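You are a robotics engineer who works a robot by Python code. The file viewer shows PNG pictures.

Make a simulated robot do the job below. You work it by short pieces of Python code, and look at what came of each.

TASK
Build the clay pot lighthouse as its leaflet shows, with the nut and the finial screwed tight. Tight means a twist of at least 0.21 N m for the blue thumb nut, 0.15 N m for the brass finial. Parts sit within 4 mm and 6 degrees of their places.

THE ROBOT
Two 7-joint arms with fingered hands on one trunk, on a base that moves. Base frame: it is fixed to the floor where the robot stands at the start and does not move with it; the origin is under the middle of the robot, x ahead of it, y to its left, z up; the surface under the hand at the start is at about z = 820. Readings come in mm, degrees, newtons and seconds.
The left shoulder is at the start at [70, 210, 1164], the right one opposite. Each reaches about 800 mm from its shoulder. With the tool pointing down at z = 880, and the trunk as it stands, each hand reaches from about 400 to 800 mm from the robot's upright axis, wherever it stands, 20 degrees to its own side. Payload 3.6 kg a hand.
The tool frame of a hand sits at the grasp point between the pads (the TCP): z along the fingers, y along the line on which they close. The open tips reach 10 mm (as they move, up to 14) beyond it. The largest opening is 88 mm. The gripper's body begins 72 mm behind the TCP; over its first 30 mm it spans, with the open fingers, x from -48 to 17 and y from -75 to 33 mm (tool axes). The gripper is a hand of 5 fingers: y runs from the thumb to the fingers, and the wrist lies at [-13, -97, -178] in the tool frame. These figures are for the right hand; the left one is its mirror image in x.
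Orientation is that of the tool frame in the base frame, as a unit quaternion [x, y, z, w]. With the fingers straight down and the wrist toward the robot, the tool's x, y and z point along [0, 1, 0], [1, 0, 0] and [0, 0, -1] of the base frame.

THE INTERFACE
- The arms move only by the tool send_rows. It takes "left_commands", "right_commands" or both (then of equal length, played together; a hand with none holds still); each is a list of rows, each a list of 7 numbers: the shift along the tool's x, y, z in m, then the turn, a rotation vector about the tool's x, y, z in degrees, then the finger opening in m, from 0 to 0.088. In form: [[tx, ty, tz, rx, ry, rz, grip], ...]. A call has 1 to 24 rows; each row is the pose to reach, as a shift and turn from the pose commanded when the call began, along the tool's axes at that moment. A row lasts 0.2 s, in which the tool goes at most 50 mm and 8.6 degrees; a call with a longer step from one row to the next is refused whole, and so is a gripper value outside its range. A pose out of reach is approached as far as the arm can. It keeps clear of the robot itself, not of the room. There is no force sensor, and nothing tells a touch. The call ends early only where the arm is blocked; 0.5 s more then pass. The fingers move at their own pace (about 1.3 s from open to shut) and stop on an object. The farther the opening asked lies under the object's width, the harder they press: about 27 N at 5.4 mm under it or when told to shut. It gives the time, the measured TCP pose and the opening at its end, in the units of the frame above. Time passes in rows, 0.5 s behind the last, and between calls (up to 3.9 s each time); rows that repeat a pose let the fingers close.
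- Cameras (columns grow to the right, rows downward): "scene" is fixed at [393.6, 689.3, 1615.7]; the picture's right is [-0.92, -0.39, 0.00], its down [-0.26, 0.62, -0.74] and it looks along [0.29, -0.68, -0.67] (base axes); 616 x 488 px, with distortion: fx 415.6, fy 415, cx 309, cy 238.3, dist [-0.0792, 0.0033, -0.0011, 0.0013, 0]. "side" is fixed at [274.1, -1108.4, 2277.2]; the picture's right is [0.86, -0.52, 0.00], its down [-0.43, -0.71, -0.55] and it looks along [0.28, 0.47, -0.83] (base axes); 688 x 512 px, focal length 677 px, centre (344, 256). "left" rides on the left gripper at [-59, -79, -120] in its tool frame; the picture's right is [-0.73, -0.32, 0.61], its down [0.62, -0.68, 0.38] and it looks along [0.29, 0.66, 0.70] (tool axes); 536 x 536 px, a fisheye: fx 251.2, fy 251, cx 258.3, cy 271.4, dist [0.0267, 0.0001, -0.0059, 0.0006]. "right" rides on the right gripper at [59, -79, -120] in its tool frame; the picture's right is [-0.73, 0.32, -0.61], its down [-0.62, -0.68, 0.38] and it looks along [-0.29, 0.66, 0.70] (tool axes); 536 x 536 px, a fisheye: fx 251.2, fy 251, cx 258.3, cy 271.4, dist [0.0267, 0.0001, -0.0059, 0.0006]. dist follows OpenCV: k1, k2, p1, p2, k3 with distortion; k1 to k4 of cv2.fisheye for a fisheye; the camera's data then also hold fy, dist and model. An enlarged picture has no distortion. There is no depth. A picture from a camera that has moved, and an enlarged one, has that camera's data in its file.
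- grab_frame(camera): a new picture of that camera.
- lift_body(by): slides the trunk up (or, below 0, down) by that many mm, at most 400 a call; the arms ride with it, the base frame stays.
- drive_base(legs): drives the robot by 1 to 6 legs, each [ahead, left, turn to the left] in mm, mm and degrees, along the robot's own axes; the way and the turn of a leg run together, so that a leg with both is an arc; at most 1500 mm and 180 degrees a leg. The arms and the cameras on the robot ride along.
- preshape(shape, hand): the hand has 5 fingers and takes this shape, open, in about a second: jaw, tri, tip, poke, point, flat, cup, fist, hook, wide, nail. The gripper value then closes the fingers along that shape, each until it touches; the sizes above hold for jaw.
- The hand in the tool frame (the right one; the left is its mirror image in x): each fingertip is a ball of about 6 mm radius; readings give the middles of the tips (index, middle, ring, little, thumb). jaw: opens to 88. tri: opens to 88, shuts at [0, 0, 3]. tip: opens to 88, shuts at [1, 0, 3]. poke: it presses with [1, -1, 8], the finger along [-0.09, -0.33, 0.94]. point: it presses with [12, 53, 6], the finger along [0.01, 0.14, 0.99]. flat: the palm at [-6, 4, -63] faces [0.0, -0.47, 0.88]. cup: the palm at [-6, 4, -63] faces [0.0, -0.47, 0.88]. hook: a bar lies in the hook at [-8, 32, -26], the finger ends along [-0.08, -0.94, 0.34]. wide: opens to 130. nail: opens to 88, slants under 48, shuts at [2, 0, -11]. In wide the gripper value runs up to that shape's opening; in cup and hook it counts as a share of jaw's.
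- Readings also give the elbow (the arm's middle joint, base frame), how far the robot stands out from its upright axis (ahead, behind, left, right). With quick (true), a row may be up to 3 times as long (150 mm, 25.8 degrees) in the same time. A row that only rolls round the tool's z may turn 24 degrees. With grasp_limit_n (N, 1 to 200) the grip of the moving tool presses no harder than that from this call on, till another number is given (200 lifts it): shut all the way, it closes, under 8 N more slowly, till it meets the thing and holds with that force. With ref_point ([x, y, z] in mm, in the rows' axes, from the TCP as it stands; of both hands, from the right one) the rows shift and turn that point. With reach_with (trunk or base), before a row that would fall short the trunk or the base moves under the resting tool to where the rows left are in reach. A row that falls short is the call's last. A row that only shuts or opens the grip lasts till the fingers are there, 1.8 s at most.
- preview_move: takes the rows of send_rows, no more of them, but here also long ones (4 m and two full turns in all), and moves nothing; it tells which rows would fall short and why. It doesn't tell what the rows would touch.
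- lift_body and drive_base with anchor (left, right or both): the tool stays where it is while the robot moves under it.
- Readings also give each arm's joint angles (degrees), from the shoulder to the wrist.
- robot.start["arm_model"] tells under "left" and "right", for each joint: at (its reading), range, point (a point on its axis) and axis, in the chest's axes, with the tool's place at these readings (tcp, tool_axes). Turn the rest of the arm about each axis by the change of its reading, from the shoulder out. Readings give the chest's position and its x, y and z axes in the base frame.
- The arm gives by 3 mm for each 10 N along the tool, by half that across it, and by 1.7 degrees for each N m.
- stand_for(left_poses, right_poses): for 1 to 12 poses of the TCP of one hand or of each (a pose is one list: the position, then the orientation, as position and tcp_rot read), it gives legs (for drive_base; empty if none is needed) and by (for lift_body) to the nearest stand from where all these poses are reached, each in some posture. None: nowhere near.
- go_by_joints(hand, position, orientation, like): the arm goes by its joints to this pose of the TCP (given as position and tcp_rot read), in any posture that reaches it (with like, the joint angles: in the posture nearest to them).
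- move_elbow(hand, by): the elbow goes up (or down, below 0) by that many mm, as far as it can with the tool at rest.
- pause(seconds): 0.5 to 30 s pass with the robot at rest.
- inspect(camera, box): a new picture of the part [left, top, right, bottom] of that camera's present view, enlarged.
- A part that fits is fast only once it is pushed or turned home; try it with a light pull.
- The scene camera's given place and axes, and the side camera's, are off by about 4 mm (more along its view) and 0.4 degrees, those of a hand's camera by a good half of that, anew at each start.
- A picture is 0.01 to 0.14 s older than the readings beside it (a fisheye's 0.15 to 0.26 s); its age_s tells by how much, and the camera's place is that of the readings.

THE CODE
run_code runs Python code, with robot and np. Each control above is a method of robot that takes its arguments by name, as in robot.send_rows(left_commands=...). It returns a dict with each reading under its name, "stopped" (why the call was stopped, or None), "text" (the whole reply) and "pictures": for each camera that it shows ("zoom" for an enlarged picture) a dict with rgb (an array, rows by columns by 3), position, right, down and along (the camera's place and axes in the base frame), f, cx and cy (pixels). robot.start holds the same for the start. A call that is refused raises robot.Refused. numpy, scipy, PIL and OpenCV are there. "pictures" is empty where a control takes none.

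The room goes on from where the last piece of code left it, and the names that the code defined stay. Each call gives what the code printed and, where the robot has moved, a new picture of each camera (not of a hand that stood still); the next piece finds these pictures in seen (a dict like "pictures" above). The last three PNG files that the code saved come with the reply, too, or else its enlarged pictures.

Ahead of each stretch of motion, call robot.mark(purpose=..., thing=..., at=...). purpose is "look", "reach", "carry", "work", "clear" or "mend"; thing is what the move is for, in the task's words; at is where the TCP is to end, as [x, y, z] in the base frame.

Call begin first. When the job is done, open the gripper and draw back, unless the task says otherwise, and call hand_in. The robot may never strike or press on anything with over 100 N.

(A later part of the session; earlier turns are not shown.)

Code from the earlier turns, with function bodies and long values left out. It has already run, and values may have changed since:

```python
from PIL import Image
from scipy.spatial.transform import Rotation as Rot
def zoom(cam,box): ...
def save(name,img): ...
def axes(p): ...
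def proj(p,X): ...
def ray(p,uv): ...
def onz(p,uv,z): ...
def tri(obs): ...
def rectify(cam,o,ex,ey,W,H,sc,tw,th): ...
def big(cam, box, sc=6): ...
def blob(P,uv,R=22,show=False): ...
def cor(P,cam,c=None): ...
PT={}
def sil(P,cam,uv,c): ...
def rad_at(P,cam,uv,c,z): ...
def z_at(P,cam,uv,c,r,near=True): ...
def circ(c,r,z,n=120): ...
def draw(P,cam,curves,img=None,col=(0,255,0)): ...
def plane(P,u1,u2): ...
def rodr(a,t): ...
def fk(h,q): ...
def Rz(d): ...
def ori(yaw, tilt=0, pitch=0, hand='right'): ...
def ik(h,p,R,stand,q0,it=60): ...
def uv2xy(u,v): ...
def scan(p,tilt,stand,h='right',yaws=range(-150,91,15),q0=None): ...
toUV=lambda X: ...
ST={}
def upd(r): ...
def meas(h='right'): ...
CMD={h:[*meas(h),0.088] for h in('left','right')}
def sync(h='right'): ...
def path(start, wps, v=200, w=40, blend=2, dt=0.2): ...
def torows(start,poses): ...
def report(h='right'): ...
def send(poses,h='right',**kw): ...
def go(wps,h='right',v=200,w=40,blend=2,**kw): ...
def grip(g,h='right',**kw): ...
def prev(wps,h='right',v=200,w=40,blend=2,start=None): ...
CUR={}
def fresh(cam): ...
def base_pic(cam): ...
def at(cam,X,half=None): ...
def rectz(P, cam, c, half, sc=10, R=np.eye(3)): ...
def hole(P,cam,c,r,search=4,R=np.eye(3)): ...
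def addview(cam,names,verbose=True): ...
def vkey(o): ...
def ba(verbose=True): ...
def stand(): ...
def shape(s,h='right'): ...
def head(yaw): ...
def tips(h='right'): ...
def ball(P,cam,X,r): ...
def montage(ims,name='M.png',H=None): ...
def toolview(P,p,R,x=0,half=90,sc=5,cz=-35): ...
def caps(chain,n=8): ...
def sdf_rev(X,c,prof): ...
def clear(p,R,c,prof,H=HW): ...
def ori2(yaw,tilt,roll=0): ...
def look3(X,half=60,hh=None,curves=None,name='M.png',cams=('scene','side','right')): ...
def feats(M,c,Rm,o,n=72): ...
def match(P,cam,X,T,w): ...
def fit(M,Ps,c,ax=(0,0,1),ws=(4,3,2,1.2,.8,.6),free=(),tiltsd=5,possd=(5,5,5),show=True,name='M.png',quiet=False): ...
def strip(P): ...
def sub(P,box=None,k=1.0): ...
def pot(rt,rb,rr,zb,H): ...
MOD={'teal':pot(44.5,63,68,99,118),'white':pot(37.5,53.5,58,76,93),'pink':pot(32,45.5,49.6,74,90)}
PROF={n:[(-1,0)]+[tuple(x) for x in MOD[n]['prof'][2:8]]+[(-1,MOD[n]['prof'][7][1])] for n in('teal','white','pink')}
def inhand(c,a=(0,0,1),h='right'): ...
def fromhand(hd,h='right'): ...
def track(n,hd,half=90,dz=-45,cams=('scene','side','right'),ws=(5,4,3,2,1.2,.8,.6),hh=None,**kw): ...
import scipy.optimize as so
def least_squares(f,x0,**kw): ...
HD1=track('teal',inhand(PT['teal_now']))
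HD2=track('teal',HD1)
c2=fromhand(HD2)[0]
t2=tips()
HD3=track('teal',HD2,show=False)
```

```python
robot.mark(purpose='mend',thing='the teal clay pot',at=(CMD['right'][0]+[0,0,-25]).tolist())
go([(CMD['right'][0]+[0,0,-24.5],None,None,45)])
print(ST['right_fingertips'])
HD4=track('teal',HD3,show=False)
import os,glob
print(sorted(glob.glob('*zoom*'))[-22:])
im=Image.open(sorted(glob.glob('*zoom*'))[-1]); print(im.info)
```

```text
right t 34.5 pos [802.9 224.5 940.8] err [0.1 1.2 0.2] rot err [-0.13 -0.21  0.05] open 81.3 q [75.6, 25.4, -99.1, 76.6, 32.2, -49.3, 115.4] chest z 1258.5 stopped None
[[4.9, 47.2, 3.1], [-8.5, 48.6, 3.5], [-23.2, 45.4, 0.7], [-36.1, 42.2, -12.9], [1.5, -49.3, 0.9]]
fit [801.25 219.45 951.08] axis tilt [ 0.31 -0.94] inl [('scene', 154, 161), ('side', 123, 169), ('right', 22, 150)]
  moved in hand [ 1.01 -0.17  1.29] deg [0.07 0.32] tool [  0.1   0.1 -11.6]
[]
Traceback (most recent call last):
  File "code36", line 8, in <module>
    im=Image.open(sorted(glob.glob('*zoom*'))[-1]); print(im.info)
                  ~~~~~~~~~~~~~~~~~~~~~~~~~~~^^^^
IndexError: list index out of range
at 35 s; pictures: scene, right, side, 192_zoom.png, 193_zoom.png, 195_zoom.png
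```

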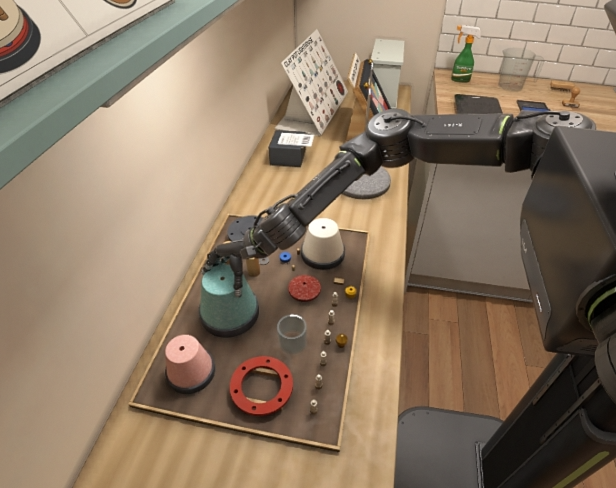

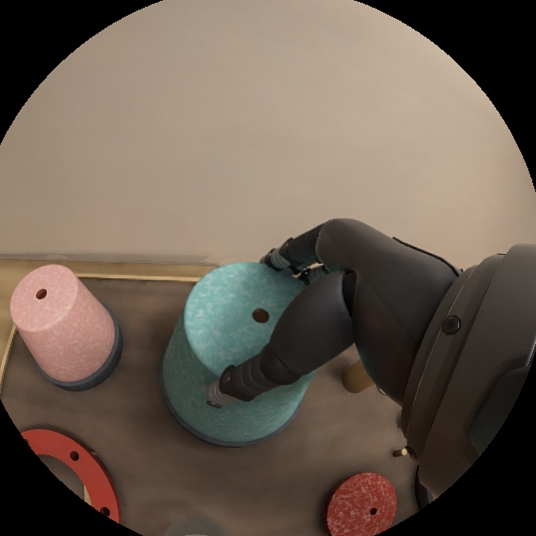

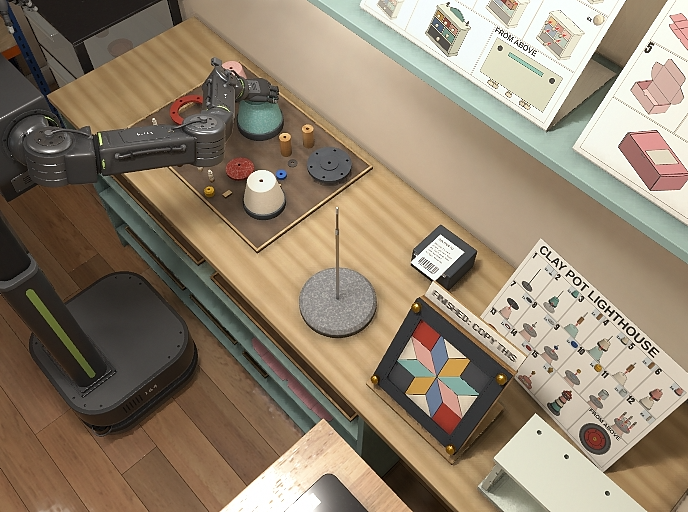

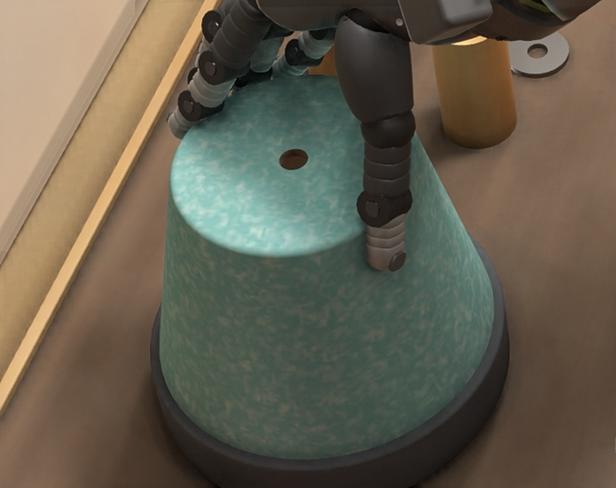

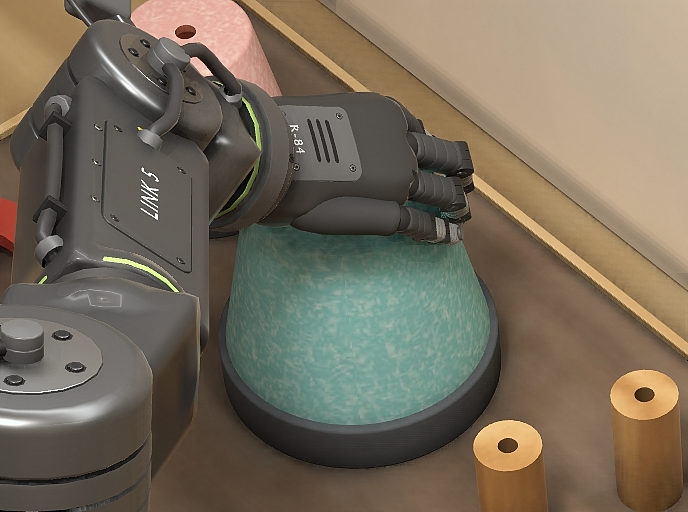

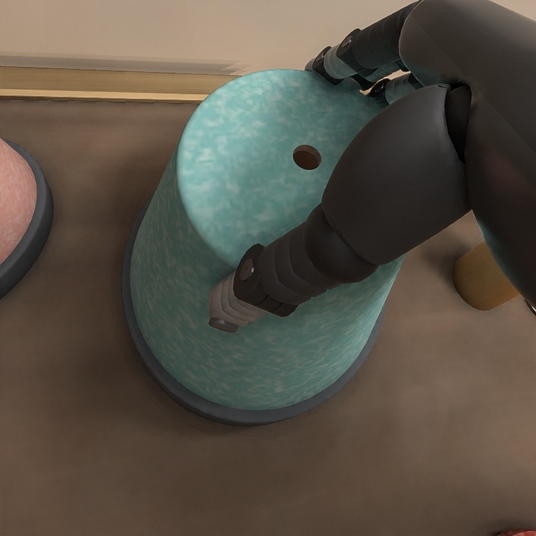

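```python
print(os.getcwd(), sorted(os.listdir('.'))[-40:])
```

```text
/workdir/runs/start0 ['.link', '.mark', '.new', '.shown', 'A.png', 'B.png', 'C.png', 'D.png', 'E.png', 'F.png', 'M.png', 'N.png', 'leaf_scene.png', 'leaf_side.png', 'now.json', 'pics', 'pink.png', 'printed.txt', 'teal.png', 'white.png']
at 35 s; pictures: none, as the robot has not moved
```

```python
fs=sorted(glob.glob('pics/*.png'))[-42:]
for f in fs:
    im=Image.open(f); print(f,im.size,str(im.info)[:230])
```

```text
pics/163_right.png (536, 536) {}
pics/163_scene.png (616, 488) {}
pics/163_side.png (688, 512) {}
pics/166_zoom.png (616, 488) {}
pics/167_zoom.png (688, 512) {}
pics/168_right.png (536, 536) {}
pics/169_zoom.png (536, 536) {}
pics/171_zoom.png (616, 488) {}
pics/172_zoom.png (688, 512) {}
pics/173_right.png (536, 536) {}
pics/174_zoom.png (536, 536) {}
pics/175_left.png (536, 536) {}
pics/175_right.png (536, 536) {}
pics/175_scene.png (616, 488) {}
pics/175_side.png (688, 512) {}
pics/176_zoom.png (616, 488) {}
pics/177_zoom.png (688, 512) {}
pics/178_zoom.png (536, 536) {}
pics/180_zoom.png (616, 488) {}
pics/181_zoom.png (688, 512) {}
pics/182_right.png (536, 536) {}
pics/183_zoom.png (536, 536) {}
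pics/184_left.png (536, 536) {}
pics/184_right.png (536, 536) {}
pics/184_scene.png (616, 488) {}
pics/184_side.png (688, 512) {}
pics/186_zoom.png (616, 488) {}
pics/187_zoom.png (688, 512) {}
pics/188_right.png (536, 536) {}
pics/189_zoom.png (536, 536) {}
pics/190_left.png (536, 536) {}
pics/190_right.png (536, 536) {}
pics/190_scene.png (616, 488) {}
pics/190_side.png (688, 512) {}
pics/192_zoom.png (616, 488) {}
pics/193_zoom.png (688, 512) {}
pics/194_right.png (536, 536) {}
pics/195_zoom.png (536, 536) {}
pics/196_left.png (536, 536) {}
pics/196_right.png (536, 536) {}
pics/196_scene.png (616, 488) {}
pics/196_side.png (688, 512) {}
at 35 s; pictures: none, as the robot has not moved
```

```python
Pb=base_pic('right'); c0,a0=fromhand(HD4)
print([f for f in os.listdir('pics') if not f.endswith('.png')][-5:])
for n in ('163','168','173','175','182','184','188','190','194','196'):
    P=dict(strip(Pb),rgb=np.array(Image.open('pics/%s_right.png'%n).convert('RGB')),cam='right'); P=sub(P,None,3)
    c_,a_,_=fit(MOD['teal'],[P],c0+[0,0,2],a0,ws=(4,3,2,1.5,1.2,1),show=False,quiet=True)
    print(n,(c_-meas()[0]).round(2),np.degrees(a_[:2]).round(2),hole(P,'right',c0,5.1,6)[0]/3)
```

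```text
['068_zoom.json', '000_right.json', '125_zoom.json', '141_side.json', '131_zoom.json']
163 [-3.39 -4.71 -0.29] [-2.71  0.85] [267.93736262 317.00709319]
168 [-1.66 -5.41 13.19] [-0.3  -1.59] [263.43684306 311.47255864]
173 [-2.3  -4.72 15.94] [ 0.35 -0.04] [263.53531268 309.67136553]
175 [-2.23 -4.75 15.84] [ 0.38 -0.05] [263.56723375 309.6991775 ]
182 [-3.   -4.82 14.61] [0.05 1.31] [263.33423814 311.79812348]
184 [-3.14 -4.78 14.78] [-0.17  1.31] [263.32869328 311.80377914]
188 [-3.96 -4.62 11.66] [ 0.43 -1.52] [261.27349547 316.01856618]
190 [-3.87 -4.63 11.53] [ 0.46 -1.5 ] [261.25108198 315.99295721]
194 [-3.94 -3.96 12.06] [-0.43 -0.86] [260.55092653 315.43589381]
196 [-3.78 -3.98 11.86] [-0.33 -0.88] [260.56567746 315.43120589]
at 35 s; pictures: none, as the robot has not moved
```

```python
def handonly(n,hd,half=85,dz=-45,ws=(3,2,1.2,.8,.6),show=False,**kw):
    c,a=fromhand(hd); CUR['right_t']=None; P=at('right',c+a*dz,half)
    c_,a_,_=fit(MOD[n],[P],c,a,ws=ws,show=show,quiet=True,**kw); new=inhand(c_,a_)
    print('  t',ST['time_s'],'rel',(c_-meas()[0]).round(2),'tilt',np.degrees(a_[:2]).round(2),'open',ST['right_opening'],ST['right_fingertips']); return new
H0=handonly('teal',HD4)
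robot.mark(purpose='carry',thing='the teal clay pot',at=[686,-412,958])
go([(CMD['right'][0]+[0,0,8],None,None,14)])
H1=handonly('teal',H0)
upd(robot.pause(seconds=3)); H2=handonly('teal',H1)
upd(robot.pause(seconds=3)); H3=handonly('teal',H2)
HD4=track('teal',H3)
```

```text
t 34.5 rel [-3.78 -4.43 11.42] tilt [-0.04 -1.  ] open 81.3 [[4.9, 47.2, 3.1], [-8.5, 48.6, 3.5], [-23.2, 45.4, 0.7], [-36.1, 42.2, -12.9], [1.5, -49.3, 0.9]]
right t 35.9 pos [802.6 222.4 947.7] err [-0.2 -0.9 -0.9] rot err [-0.2  -0.12  0.06] open 81.2 q [76.2, 25.8, -98.8, 77.3, 33.0, -50.0, 114.8] chest z 1258.5 stopped None
  t 35.9 rel [-2.03 -3.28 10.71] tilt [-0.37 -0.49] open 81.2 [[4.9, 47.2, 3.1], [-8.5, 48.6, 3.5], [-23.2, 45.4, 0.7], [-36.1, 42.2, -12.9], [-0.8, -50.3, 0.5]]
  t 38.9 rel [-2.13 -2.88 10.45] tilt [-0.32 -0.46] open 80.9 [[4.9, 47.2, 3.1], [-9.8, 47.7, 4.4], [-23.2, 45.4, 0.7], [-36.1, 42.2, -12.9], [0.0, -50.1, 0.9]]
  t 41.9 rel [-2.29 -2.94 10.1 ] tilt [-0.66 -1.31] open 81.5 [[4.9, 47.2, 3.1], [-8.7, 47.7, 4.5], [-23.2, 45.4, 0.7], [-36.1, 42.2, -12.9], [0.0, -50.1, 0.9]]
fit [801.29 219.21 956.98] axis tilt [-0.43 -1.25] inl [('scene', 153, 160), ('side', 119, 169), ('right', 54, 148)]
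  moved in hand [ 0.88 -0.16 -1.01] deg [0.23 0.06] tool [ 1.3 -0.2 -9.6]
at 42 s; pictures: scene, right, side, M.png
```

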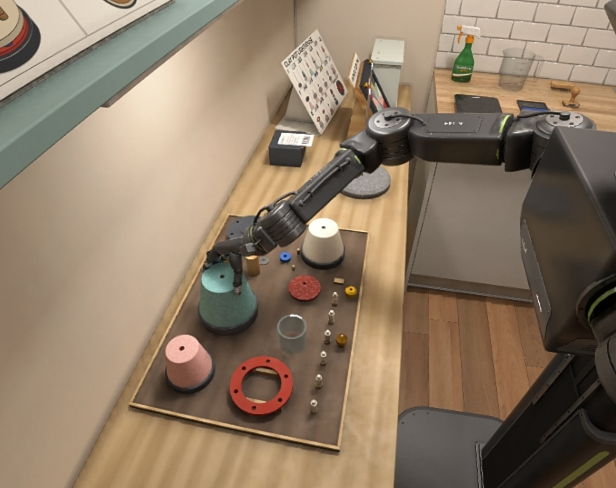

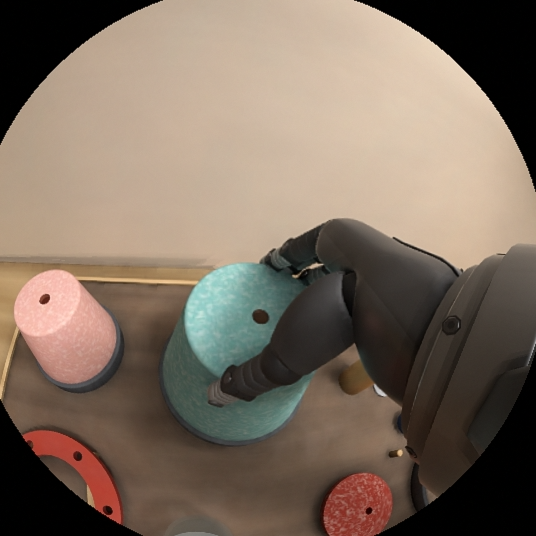

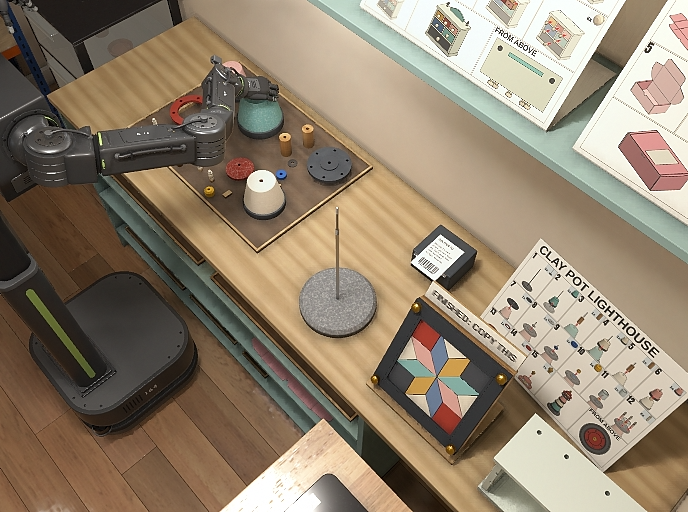

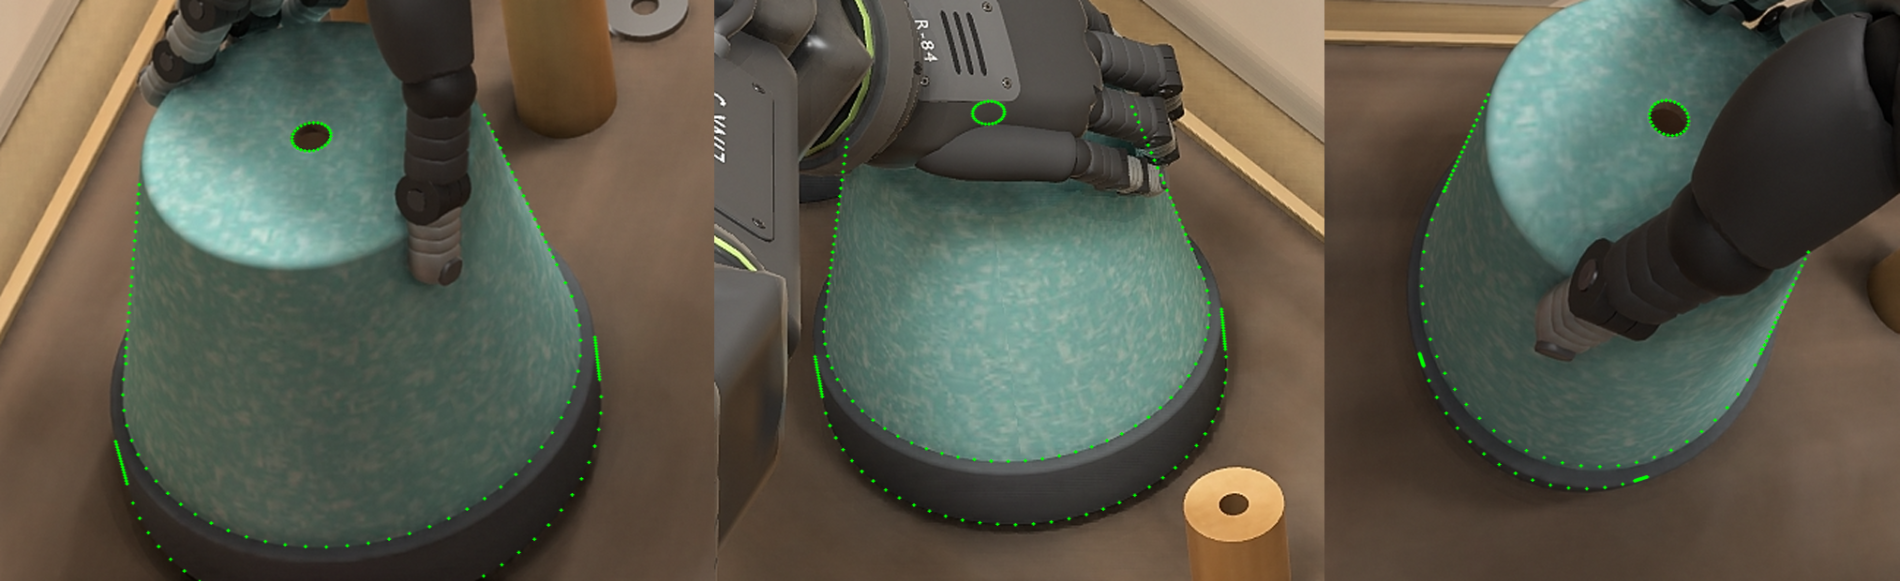

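```python
MOD['rod']=dict(prof=[(0,0),(2.0,0),(2.8,-.8),(2.8,-18),(2.7,-18.1),(2.7,-45),(2.7,-73),(3.9,-73.5),(3.9,-89),(3.8,-89.1),(3.8,-150),(3.8,-220),(3.8,-290),(3.8,-361),(0,-361)],edges=[2],sides=[2,4,5,7,9,10,11,12])
Ps=[at(c,PT['tip']+[0,0,dz]) for c in('scene','side') for dz in(-50,-200)]
c_,a_,pr=fit(MOD['rod'],Ps,PT['tip'],ws=(1.5,1.2,.8,.6),free=[((2,3),0),((4,5,6),0),((7,8),0),((9,10,11,12,13),0)],possd=(2,2,.3))
MOD['rod']['prof']=pr; ROD=c_.copy(); RODAX=a_.copy(); print(PT['tip'],PT['foot'])
st=stand()[:3]+(1400,)
for y in (-55,-45,-35):
    print(y,[ik('right',(686,-412,z),ori2(y,28,2),stand()[:3]+(zc,),ST['right_joint angles'])[1:3] for z,zc in((1335,1400),(1210,1400),(1060,1400),(1000,1400),(960,1400),(960,1300))])
```

```text
fit [ 685.68 -412.01 1212.06] axis tilt [-0.03 -0.07] inl [('scene', 118, 178), ('scene', 76, 133), ('side', 207, 216), ('side', 219, 220)]
[[0.0, 0.0], [2.0, 0.0], [2.94, -0.8], [2.94, -18.0], [2.74, -18.1], [2.74, -45.0], [2.74, -73.0], [3.96, -73.5], [3.96, -89.0], [3.91, -89.1], [3.91, -150.0], [3.91, -220.0], [3.91, -290.0], [3.91, -361.0], [0.0, -361.0]]
[ 685.95422134 -411.85164808 1211.88889679] [ 685.56922494 -412.29903378  849.48449584]
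-55 [(np.float64(1.0802706766465416e-13), np.float64(21.358618016692148)), (np.float64(3.103688750744315e-13), np.float64(42.212988687310514)), (np.float64(2.763338525808029e-13), np.float64(48.31605054962675)), (np.float64(7.221547661102428e-13), np.float64(36.49239021469626)), (np.float64(3.783194847476276e-13), np.float64(53.70367627775404)), (np.float64(2.763338525808029e-13), np.float64(48.31605054962675))]
-45 [(np.float64(3.1875272237720434e-13), np.float64(23.550767095832477)), (np.float64(2.2658970256635784e-13), np.float64(42.380179747531955)), (np.float64(3.344523131785729e-05), np.float64(55.16141748335622)), (np.float64(1.0373056540481176e-07), np.float64(57.14913496489342)), (np.float64(2.4042380509745152e-12), np.float64(52.88353166186674)), (np.float64(3.344523131785729e-05), np.float64(55.16141748335622))]
-35 [(np.float64(8.74447324259282e-14), np.float64(22.74719065730607)), (np.float64(2.696877723399899e-13), np.float64(43.815496453215744)), (np.float64(4.5040561821400885e-09), np.float64(22.044373546208334)), (np.float64(1.712187664791497e-13), np.float64(54.12356714696067)), (np.float64(3.3045835301532263e-13), np.float64(43.25915694569226)), (np.float64(4.5040561821400885e-09), np.float64(22.044373546208334))]
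at 42 s; pictures: M.png
```

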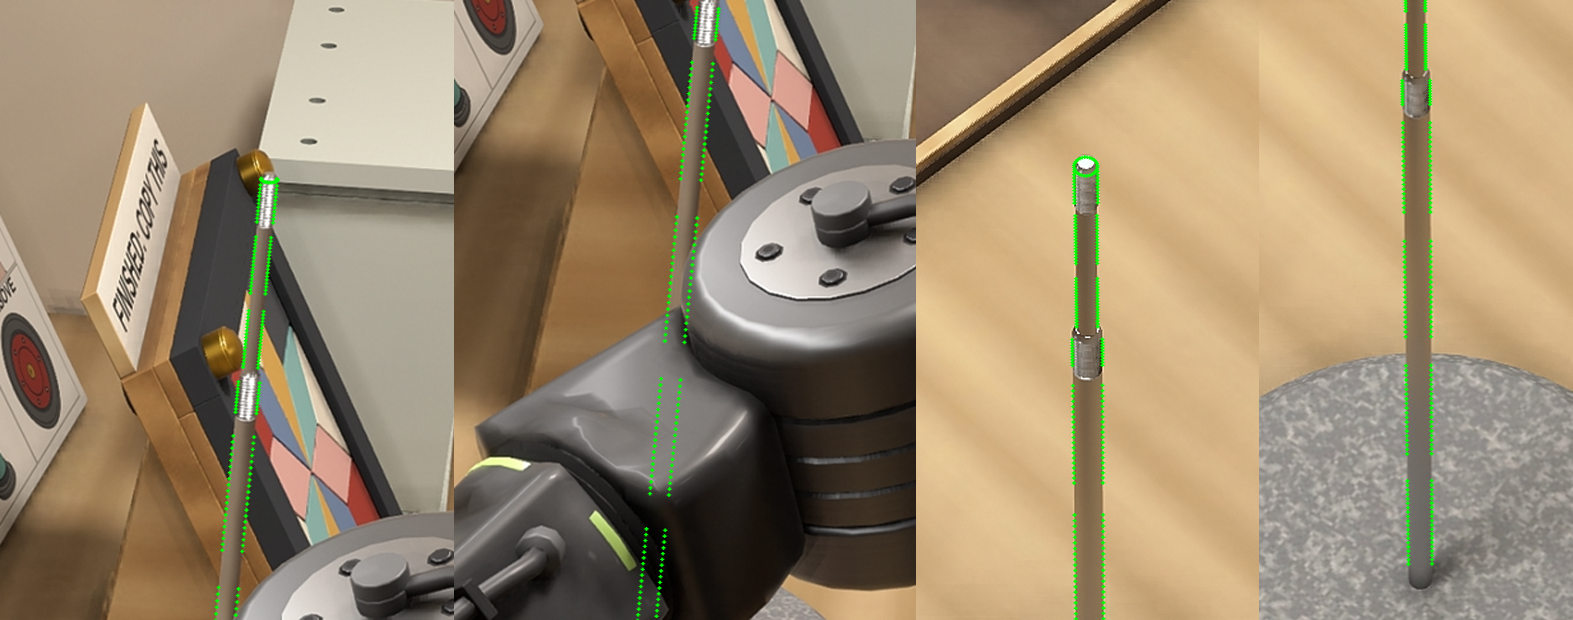

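```python
def lift(by):
    z0=ST['chest position'][2]; r=upd(robot.lift_body(by=by))
    for h in CMD: CMD[h][0]=CMD[h][0]+[0,0,by]
    report()
robot.mark(purpose='carry',thing='the teal clay pot',at=[686,-412,958])
lift(55); H4=handonly('teal',H3)
if (fromhand(H4)[0]-meas()[0])[2]>9.0:
    lift(80); H4=handonly('teal',H4)
    Rr=ori2(-45,28,2)
    prev([((780,120,1230),ori2(-20,28,2)),((715,-250,1342),Rr),((686,-412,1342),Rr),((686,-412,958),Rr)])
```

```text
right t 43.1 pos [ 803.9  222.3 1003.4] err [ 1.1 -1.  -0.2] rot err [-0.2  -0.12  0.06] open 81.6 q [77.7, 25.7, -100.5, 77.6, 33.9, -49.6, 115.7] chest z 1310.3 stopped None
  t 43.1 rel [-2.49 -2.23  9.41] tilt [-0.25 -1.28] open 81.6 [[4.9, 47.2, 3.1], [-8.7, 47.7, 4.5], [-23.2, 45.4, 0.7], [-36.1, 42.2, -12.9], [0.0, -50.1, 0.9]]
right t 44.8 pos [ 802.9  223.3 1081.8] err [ 0.1  0.  -1.8] rot err [-0.2  -0.12  0.06] open 81.6 q [77.5, 25.7, -100.6, 77.4, 33.6, -49.5, 115.9] chest z 1394.1 stopped None
  t 44.8 rel [-0.94 -3.7   9.44] tilt [ 0.23 -0.55] open 81.6 [[4.9, 47.2, 3.1], [-10.1, 47.9, 3.6], [-23.2, 45.4, 0.7], [-36.1, 42.2, -12.9], [-1.0, -50.1, 0.8]]
31 rows; every row is in reach
right fingertips at the last pose, as now bent (base frame): [[724.0, -441.0, 961.0], [715.0, -451.0, 953.0], [704.0, -458.0, 950.0], [689.0, -468.0, 956.0], [650.0, -376.0, 956.0]]
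at 45 s; pictures: scene, right, left, side, 218_zoom.png, 221_zoom.png
```

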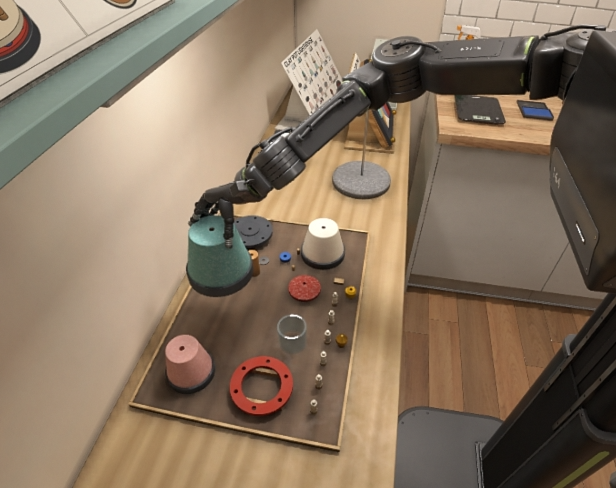

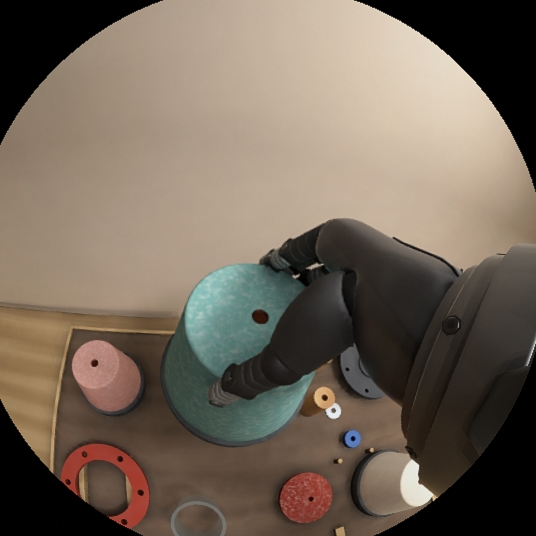

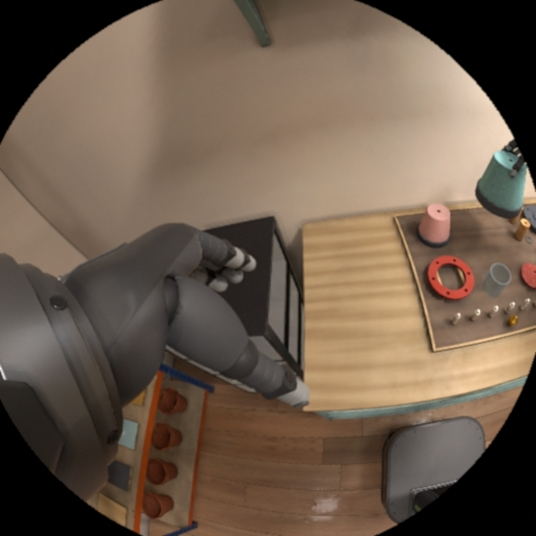

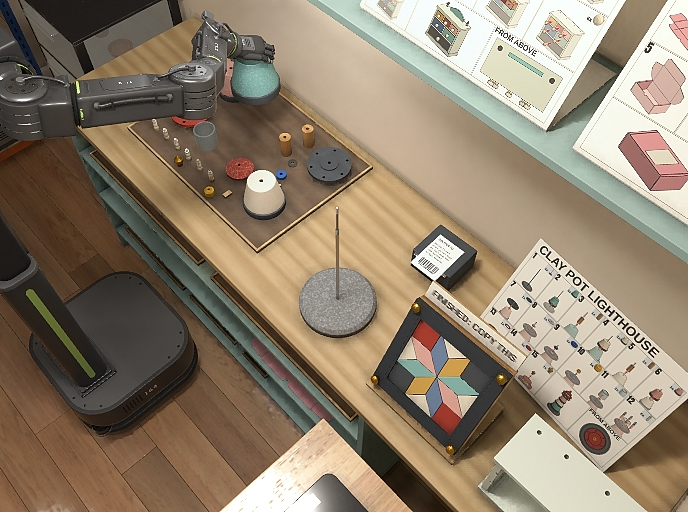

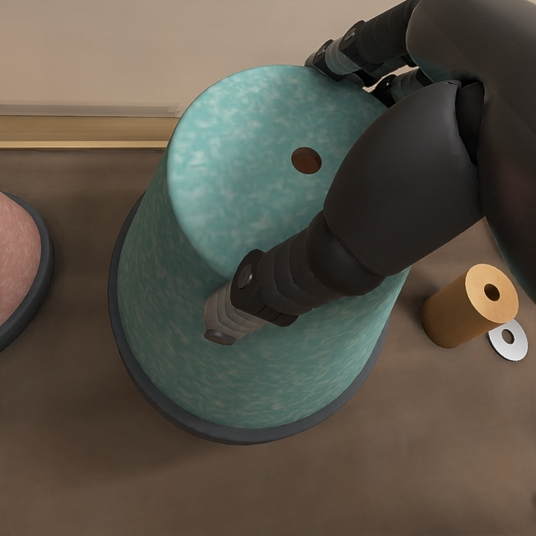

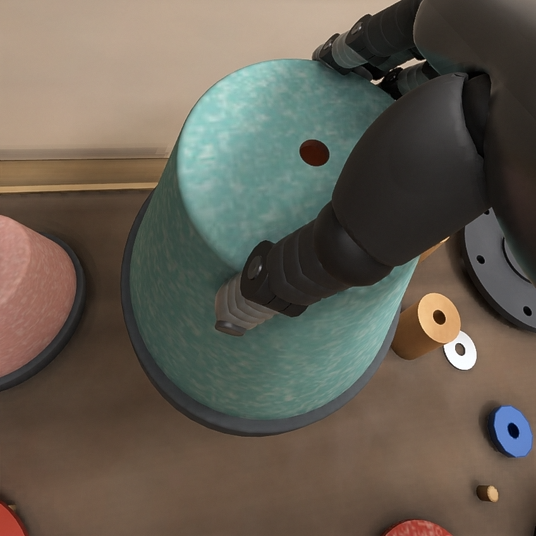

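```python
rep=robot.grab_frame(camera='right'); print([k for k in rep if k!='pictures'])
def target(hd,c,yaw_R):
    # hand pose that holds the part upright with its reference point at c
    a=yaw_R@hd[1]; v=np.cross(a,[0,0,1.]); R=Rot.from_rotvec(v/max(np.linalg.norm(v),1e-9)*np.arcsin(np.linalg.norm(v))).as_matrix()@yaw_R
    return np.array(c)-R@hd[0],R
pT,RT=target(HD4,ROD+[0,0,17],ori2(-45,28,2)); print(pT)
go([((770,60,1215),ori2(-25,28,2)),((712,-270,1342),RT),((pT[0],pT[1],1342),RT),(pT,RT,None,130)],v=215,blend=3)
H5=handonly('teal',H4)
HD5=track('teal',H5,cams=('scene','side'))
print(fromhand(HD5)[0]-ROD)
```

```text
['stopped', 'text', 'taken']
[ 688.29236251 -410.17603695 1219.90226124]
right t 51.6 pos [ 687.3 -408.6 1221.1] err [-1.   1.6  1.2] rot err [-0.2  -0.23 -0.17] open 81.5 q [101.3, 105.4, -101.6, 88.5, 74.7, -44.0, 55.1] chest z 1394.7 stopped None
  t 51.6 rel [-4.18 -2.13  6.94] tilt [ 1.19 -0.02] open 81.5 [[4.9, 47.1, 2.4], [-9.5, 47.6, 3.3], [-24.1, 46.8, 2.0], [-36.1, 42.2, -12.9], [0.1, -49.9, 0.7]]
fit [ 682.7  -412.95 1228.89] axis tilt [1.21 0.22] inl [('scene', 152, 174), ('side', 119, 134)]
  moved in hand [-0.42 -2.22  0.85] deg [0.02 0.24] tool [-2.2  0.2 -9.8]
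[-2.97669575 -0.9383516  16.83015748]
at 52 s; pictures: scene, right, side, M.png
```

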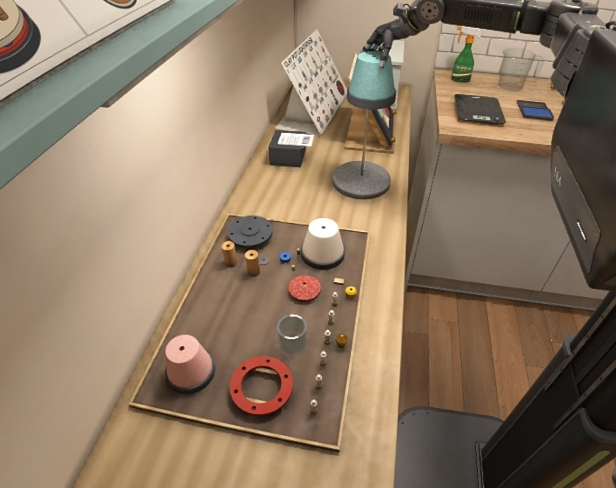

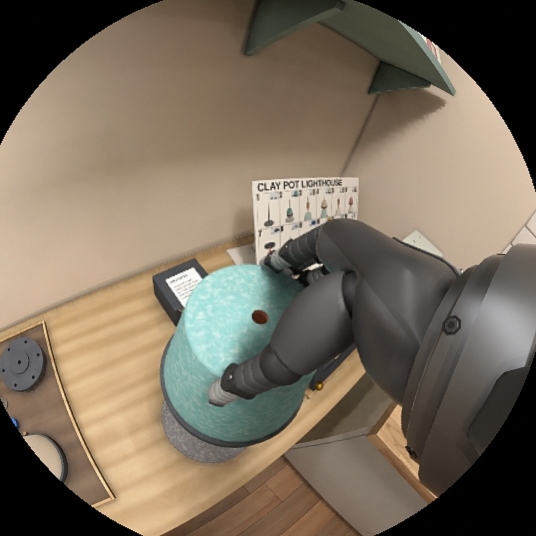

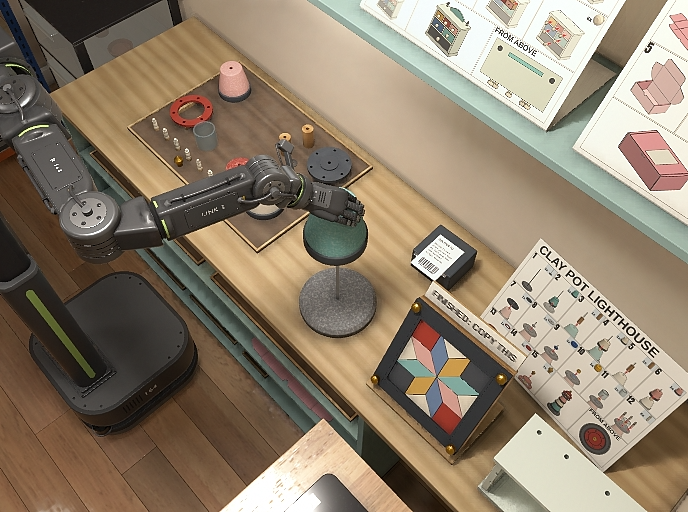

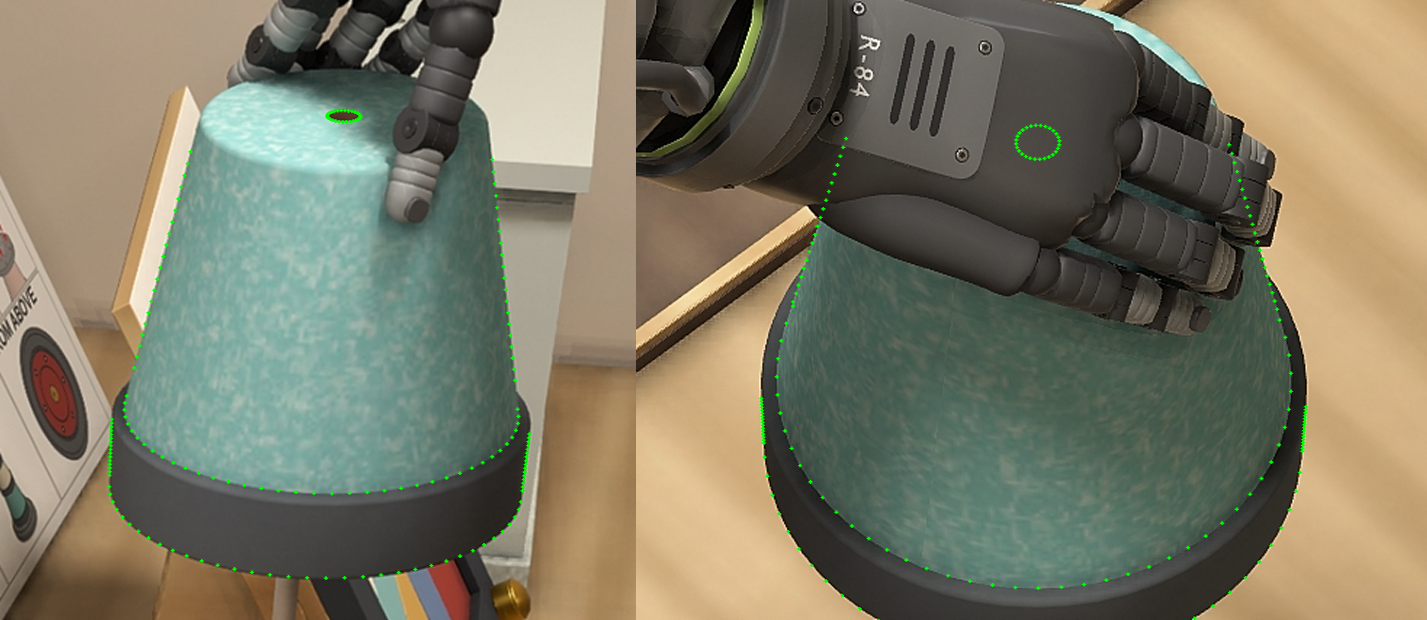

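```python
def corrected(c,a,c_des,frac_tilt=1.0,h='right'):
    # commanded pose that brings a part now seen at (c,a) upright to c_des
    v=np.cross(a,[0,0,1.])*frac_tilt; Rc=Rot.from_rotvec(v).as_matrix()
    return np.array(c_des)+Rc@(CMD[h][0]-c),Rc@CMD[h][1]
def rodat(z): return np.array([ROD[0]+(z-ROD[2])*RODAX[0]*0,ROD[1]+(z-ROD[2])*RODAX[1]*0,z])
c,a=fromhand(HD5)
p1,R1=corrected(c,a,rodat(1224),0.7)
go([(p1,R1,None,15),(p1+[0,0,-16],R1,None,40),(p1+[0,0,-74],R1,None,90)],blend=1)
HD6=track('teal',HD5,cams=('scene','side')); print(fromhand(HD6)[0]-ROD)
```

```text
right t 54.0 pos [ 690.6 -408.3 1143.3] err [-0.8  0.9  2.2] rot err [ 0.06  0.27 -0.22] open 81.5 q [97.2, 102.2, -113.3, 84.7, 73.2, -28.4, 60.8] chest z 1392.2 stopped None
fit [ 686.89 -412.76 1150.48] axis tilt [1.26 0.22] inl [('scene', 153, 174), ('side', 118, 135)]
  moved in hand [ 0.94 -0.06 -0.56] deg [0.39 0.41] tool [-1.9  0.8 -9. ]
[  1.2129585   -0.75312211 -61.58668185]
at 54 s; pictures: scene, right, side, M.png
```

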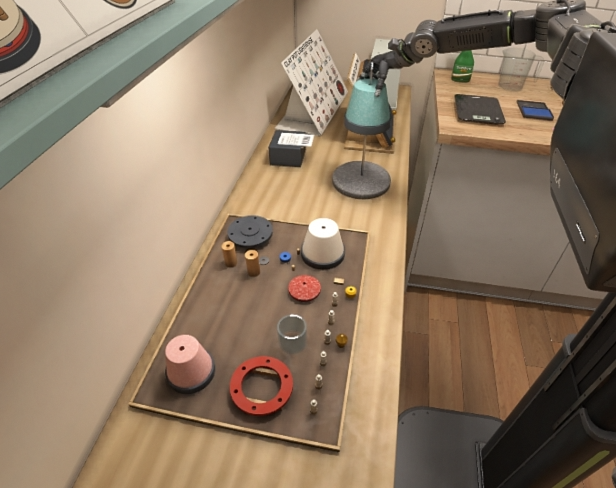

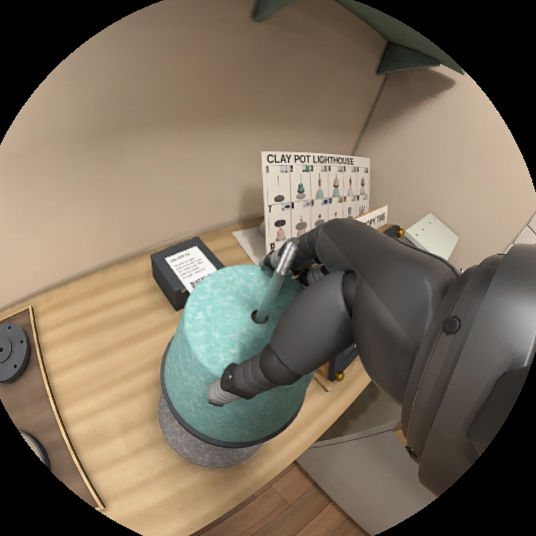

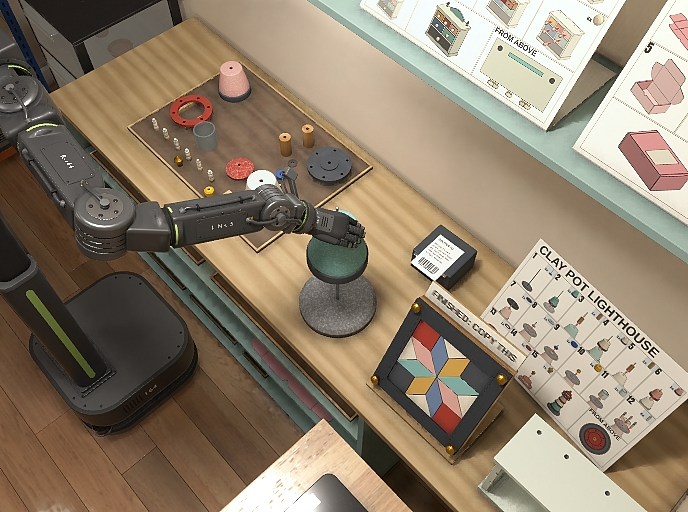

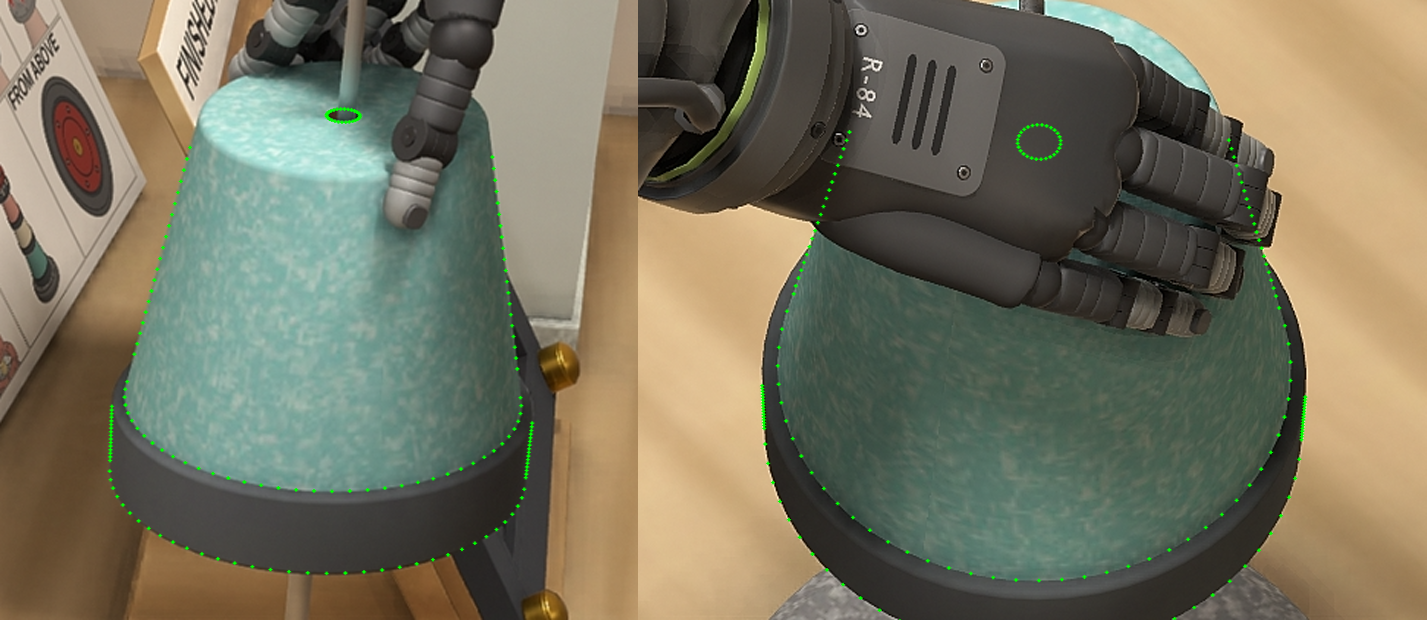

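```python
c,a=fromhand(HD6)
p1,R1=corrected(c,a,rodat(1148),0.0)
go([(p1,R1,None,12),(p1+[0,0,-20],R1,None,40),(p1+[0,0,-80],R1,None,100)],blend=1)
HD7=track('teal',HD6,cams=('scene','side'),show=False); off=fromhand(HD7)[0]-ROD; print(off)
if np.linalg.norm(off[:2])<2 and off[2]<-138:
    c,a=fromhand(HD7); p1,R1=corrected(c,a,rodat(974),0.0)
    go([(p1,R1,None,100)],blend=2)
    HD8=track('teal',HD7,cams=('scene','side')); print(fromhand(HD8)[0]-ROD)
```

```text
right t 56.1 pos [ 690.5 -406.9 1059. ] err [0.3 1.6 0.4] rot err [ 0.07 -0.11 -0.12] open 81.5 q [91.1, 93.9, -127.5, 77.2, 61.8, -9.8, 81.5] chest z 1392.2 stopped None
fit [ 685.98 -411.35 1066.9 ] axis tilt [ 0.91 -0.08] inl [('scene', 159, 175), ('side', 120, 140)]
  moved in hand [-0.77  0.02  0.75] deg [ 0.04 -0.3 ] tool [-2.   0.3 -9.9]
[   0.30044225    0.66083965 -145.1616359 ]
right t 58.0 pos [ 689.5 -406.8  967.1] err [-0.4  2.3  1.4] rot err [-0.   -0.02 -0.01] open 81.5 q [18.3, 78.9, -63.2, 61.5, -30.1, -1.5, 173.4] chest z 1389.8 stopped None
fit [ 685.49 -412.67  973.86] axis tilt [1.51 0.31] inl [('scene', 147, 176), ('side', 111, 144)]
  moved in hand [ 0.49 -1.42 -1.15] deg [0.51 0.32] tool [-3.1  1.6 -9.2]
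[-1.92597062e-01 -6.60890958e-01 -2.38200137e+02]
at 58 s; pictures: scene, right, side, M.png
```

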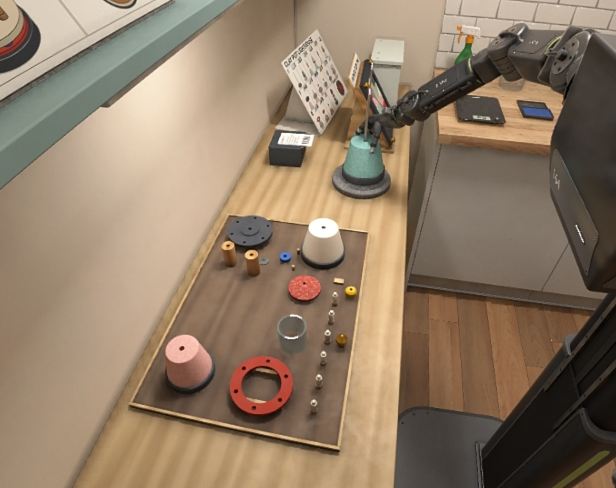

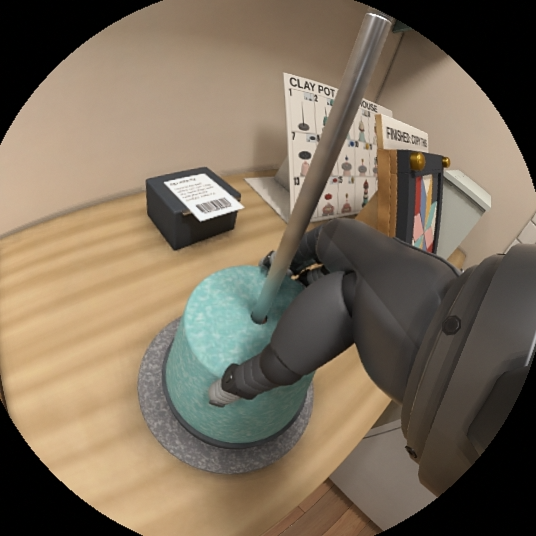

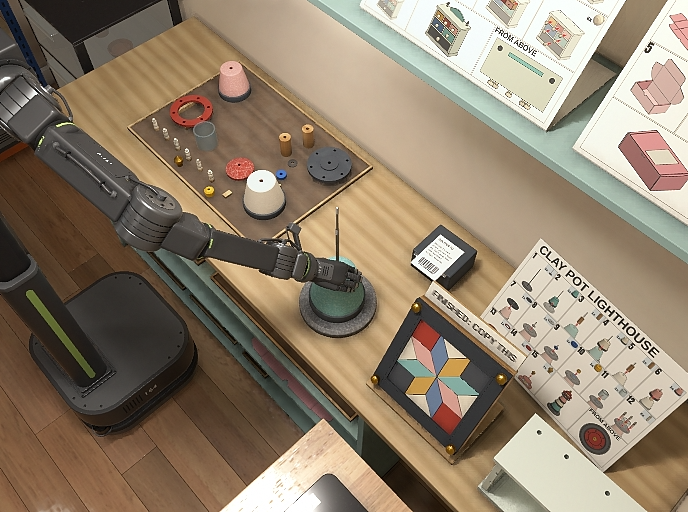

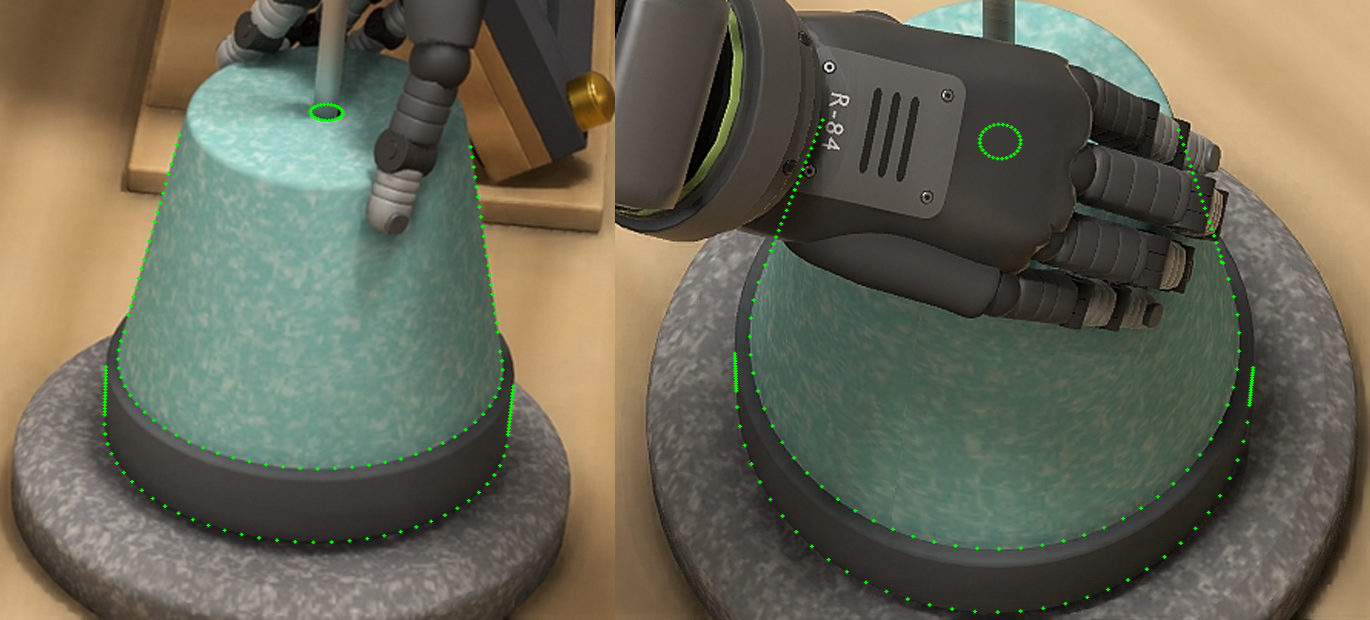

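```python
p0,R0_,_=CMD['right']
prev([(p0+[0,0,-5],None,None)])
go([(p0+[0,0,-5],None,None,15)],blend=1)
robot.mark(purpose='clear',thing='the teal clay pot',at=(p0+[0,0,40]-head(-45)*70).tolist())
grip(112)
P=[at(c,ROD*[1,1,0]+[0,0,925],90) for c in('scene','side')]
c_,a_,_=fit(MOD['teal'],P,rodat(969.5))
def scan2(p,tilt,zc,yaws=range(-105,76,15),seed=(90,70,-100,85,60,-40,80)):
    out=''
    for y in yaws:
        q,err,marg,pt=ik('right',p,ori(y,tilt),stand()[:3]+(zc,),seed,50)
        out+=' %3d/%-3d'%(marg,q[5]) if err<2 else '    .   '
    return out
print('%-15s'%'',''.join('%5d   '%y for y in range(-105,76,15)))
for n,p_,tl_ in [('sp2',(812,84,880),28),('sp1',(882,80,880),28),('white',(675,-46,905),28),('deck',(886,-33,850),25),('hi',(686,-412,1300),28),('lo',(686,-412,1020),28)]: print('%-10s %3d '%(n,tl_),scan2(p_,tl_,1335))
```

```text
3 rows; every row is in reach
right fingertips at the last pose, as now bent (base frame): [[726.0, -437.0, 964.0], [719.0, -446.0, 957.0], [709.0, -455.0, 952.0], [692.0, -465.0, 959.0], [654.0, -374.0, 959.0]]
right t 58.9 pos [ 689.2 -408.7  964.3] err [-0.7  0.4  3.6] rot err [-0.16 -0.21 -0.07] open 81.5 q [17.0, 78.2, -61.5, 60.9, -30.6, -1.5, 173.2] chest z 1389.2 stopped None
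right t 61.1 pos [ 689.  -409.6  961.8] err [-0.9 -0.5  1.1] rot err [-0.1  -0.09  0.01] open 111.4 q [16.8, 77.6, -61.0, 60.0, -30.7, -1.0, 172.9] chest z 1389.2 stopped None
fit [ 684.8  -411.68  969.88] axis tilt [ 0.08 -0.26] inl [('scene', 161, 176), ('side', 106, 147)]
                 -105     -90     -75     -60     -45     -30     -15       0      15      30      45      60      75   
sp2         28      .       .      7/-73  14/-66  25/-55  38/-42  54/-26  43/-9   26/18     .       .       .       .   
sp1         28      .       .       .       .      9/-30  19/-22    .       .       .       .       .       .       .   
white       28      .       .       .      2/-78  17/-63  33/-47  43/-30  48/-14  23/4    47/-32  30/-50  16/-64   4/-76
deck        25      .       .       .       .       .       .       .       .       .       .       .       .       .   
hi          28      .       .      4/-76  11/-69  14/-66  12/-68   3/-77    .       .       .       .       .       .   
lo          28    12/-68  26/-54  40/-39  52/-23  52/-10   9/-20  11/-40   8/-72    .       .       .       .       .
at 61 s; pictures: scene, right, side, M.png
```

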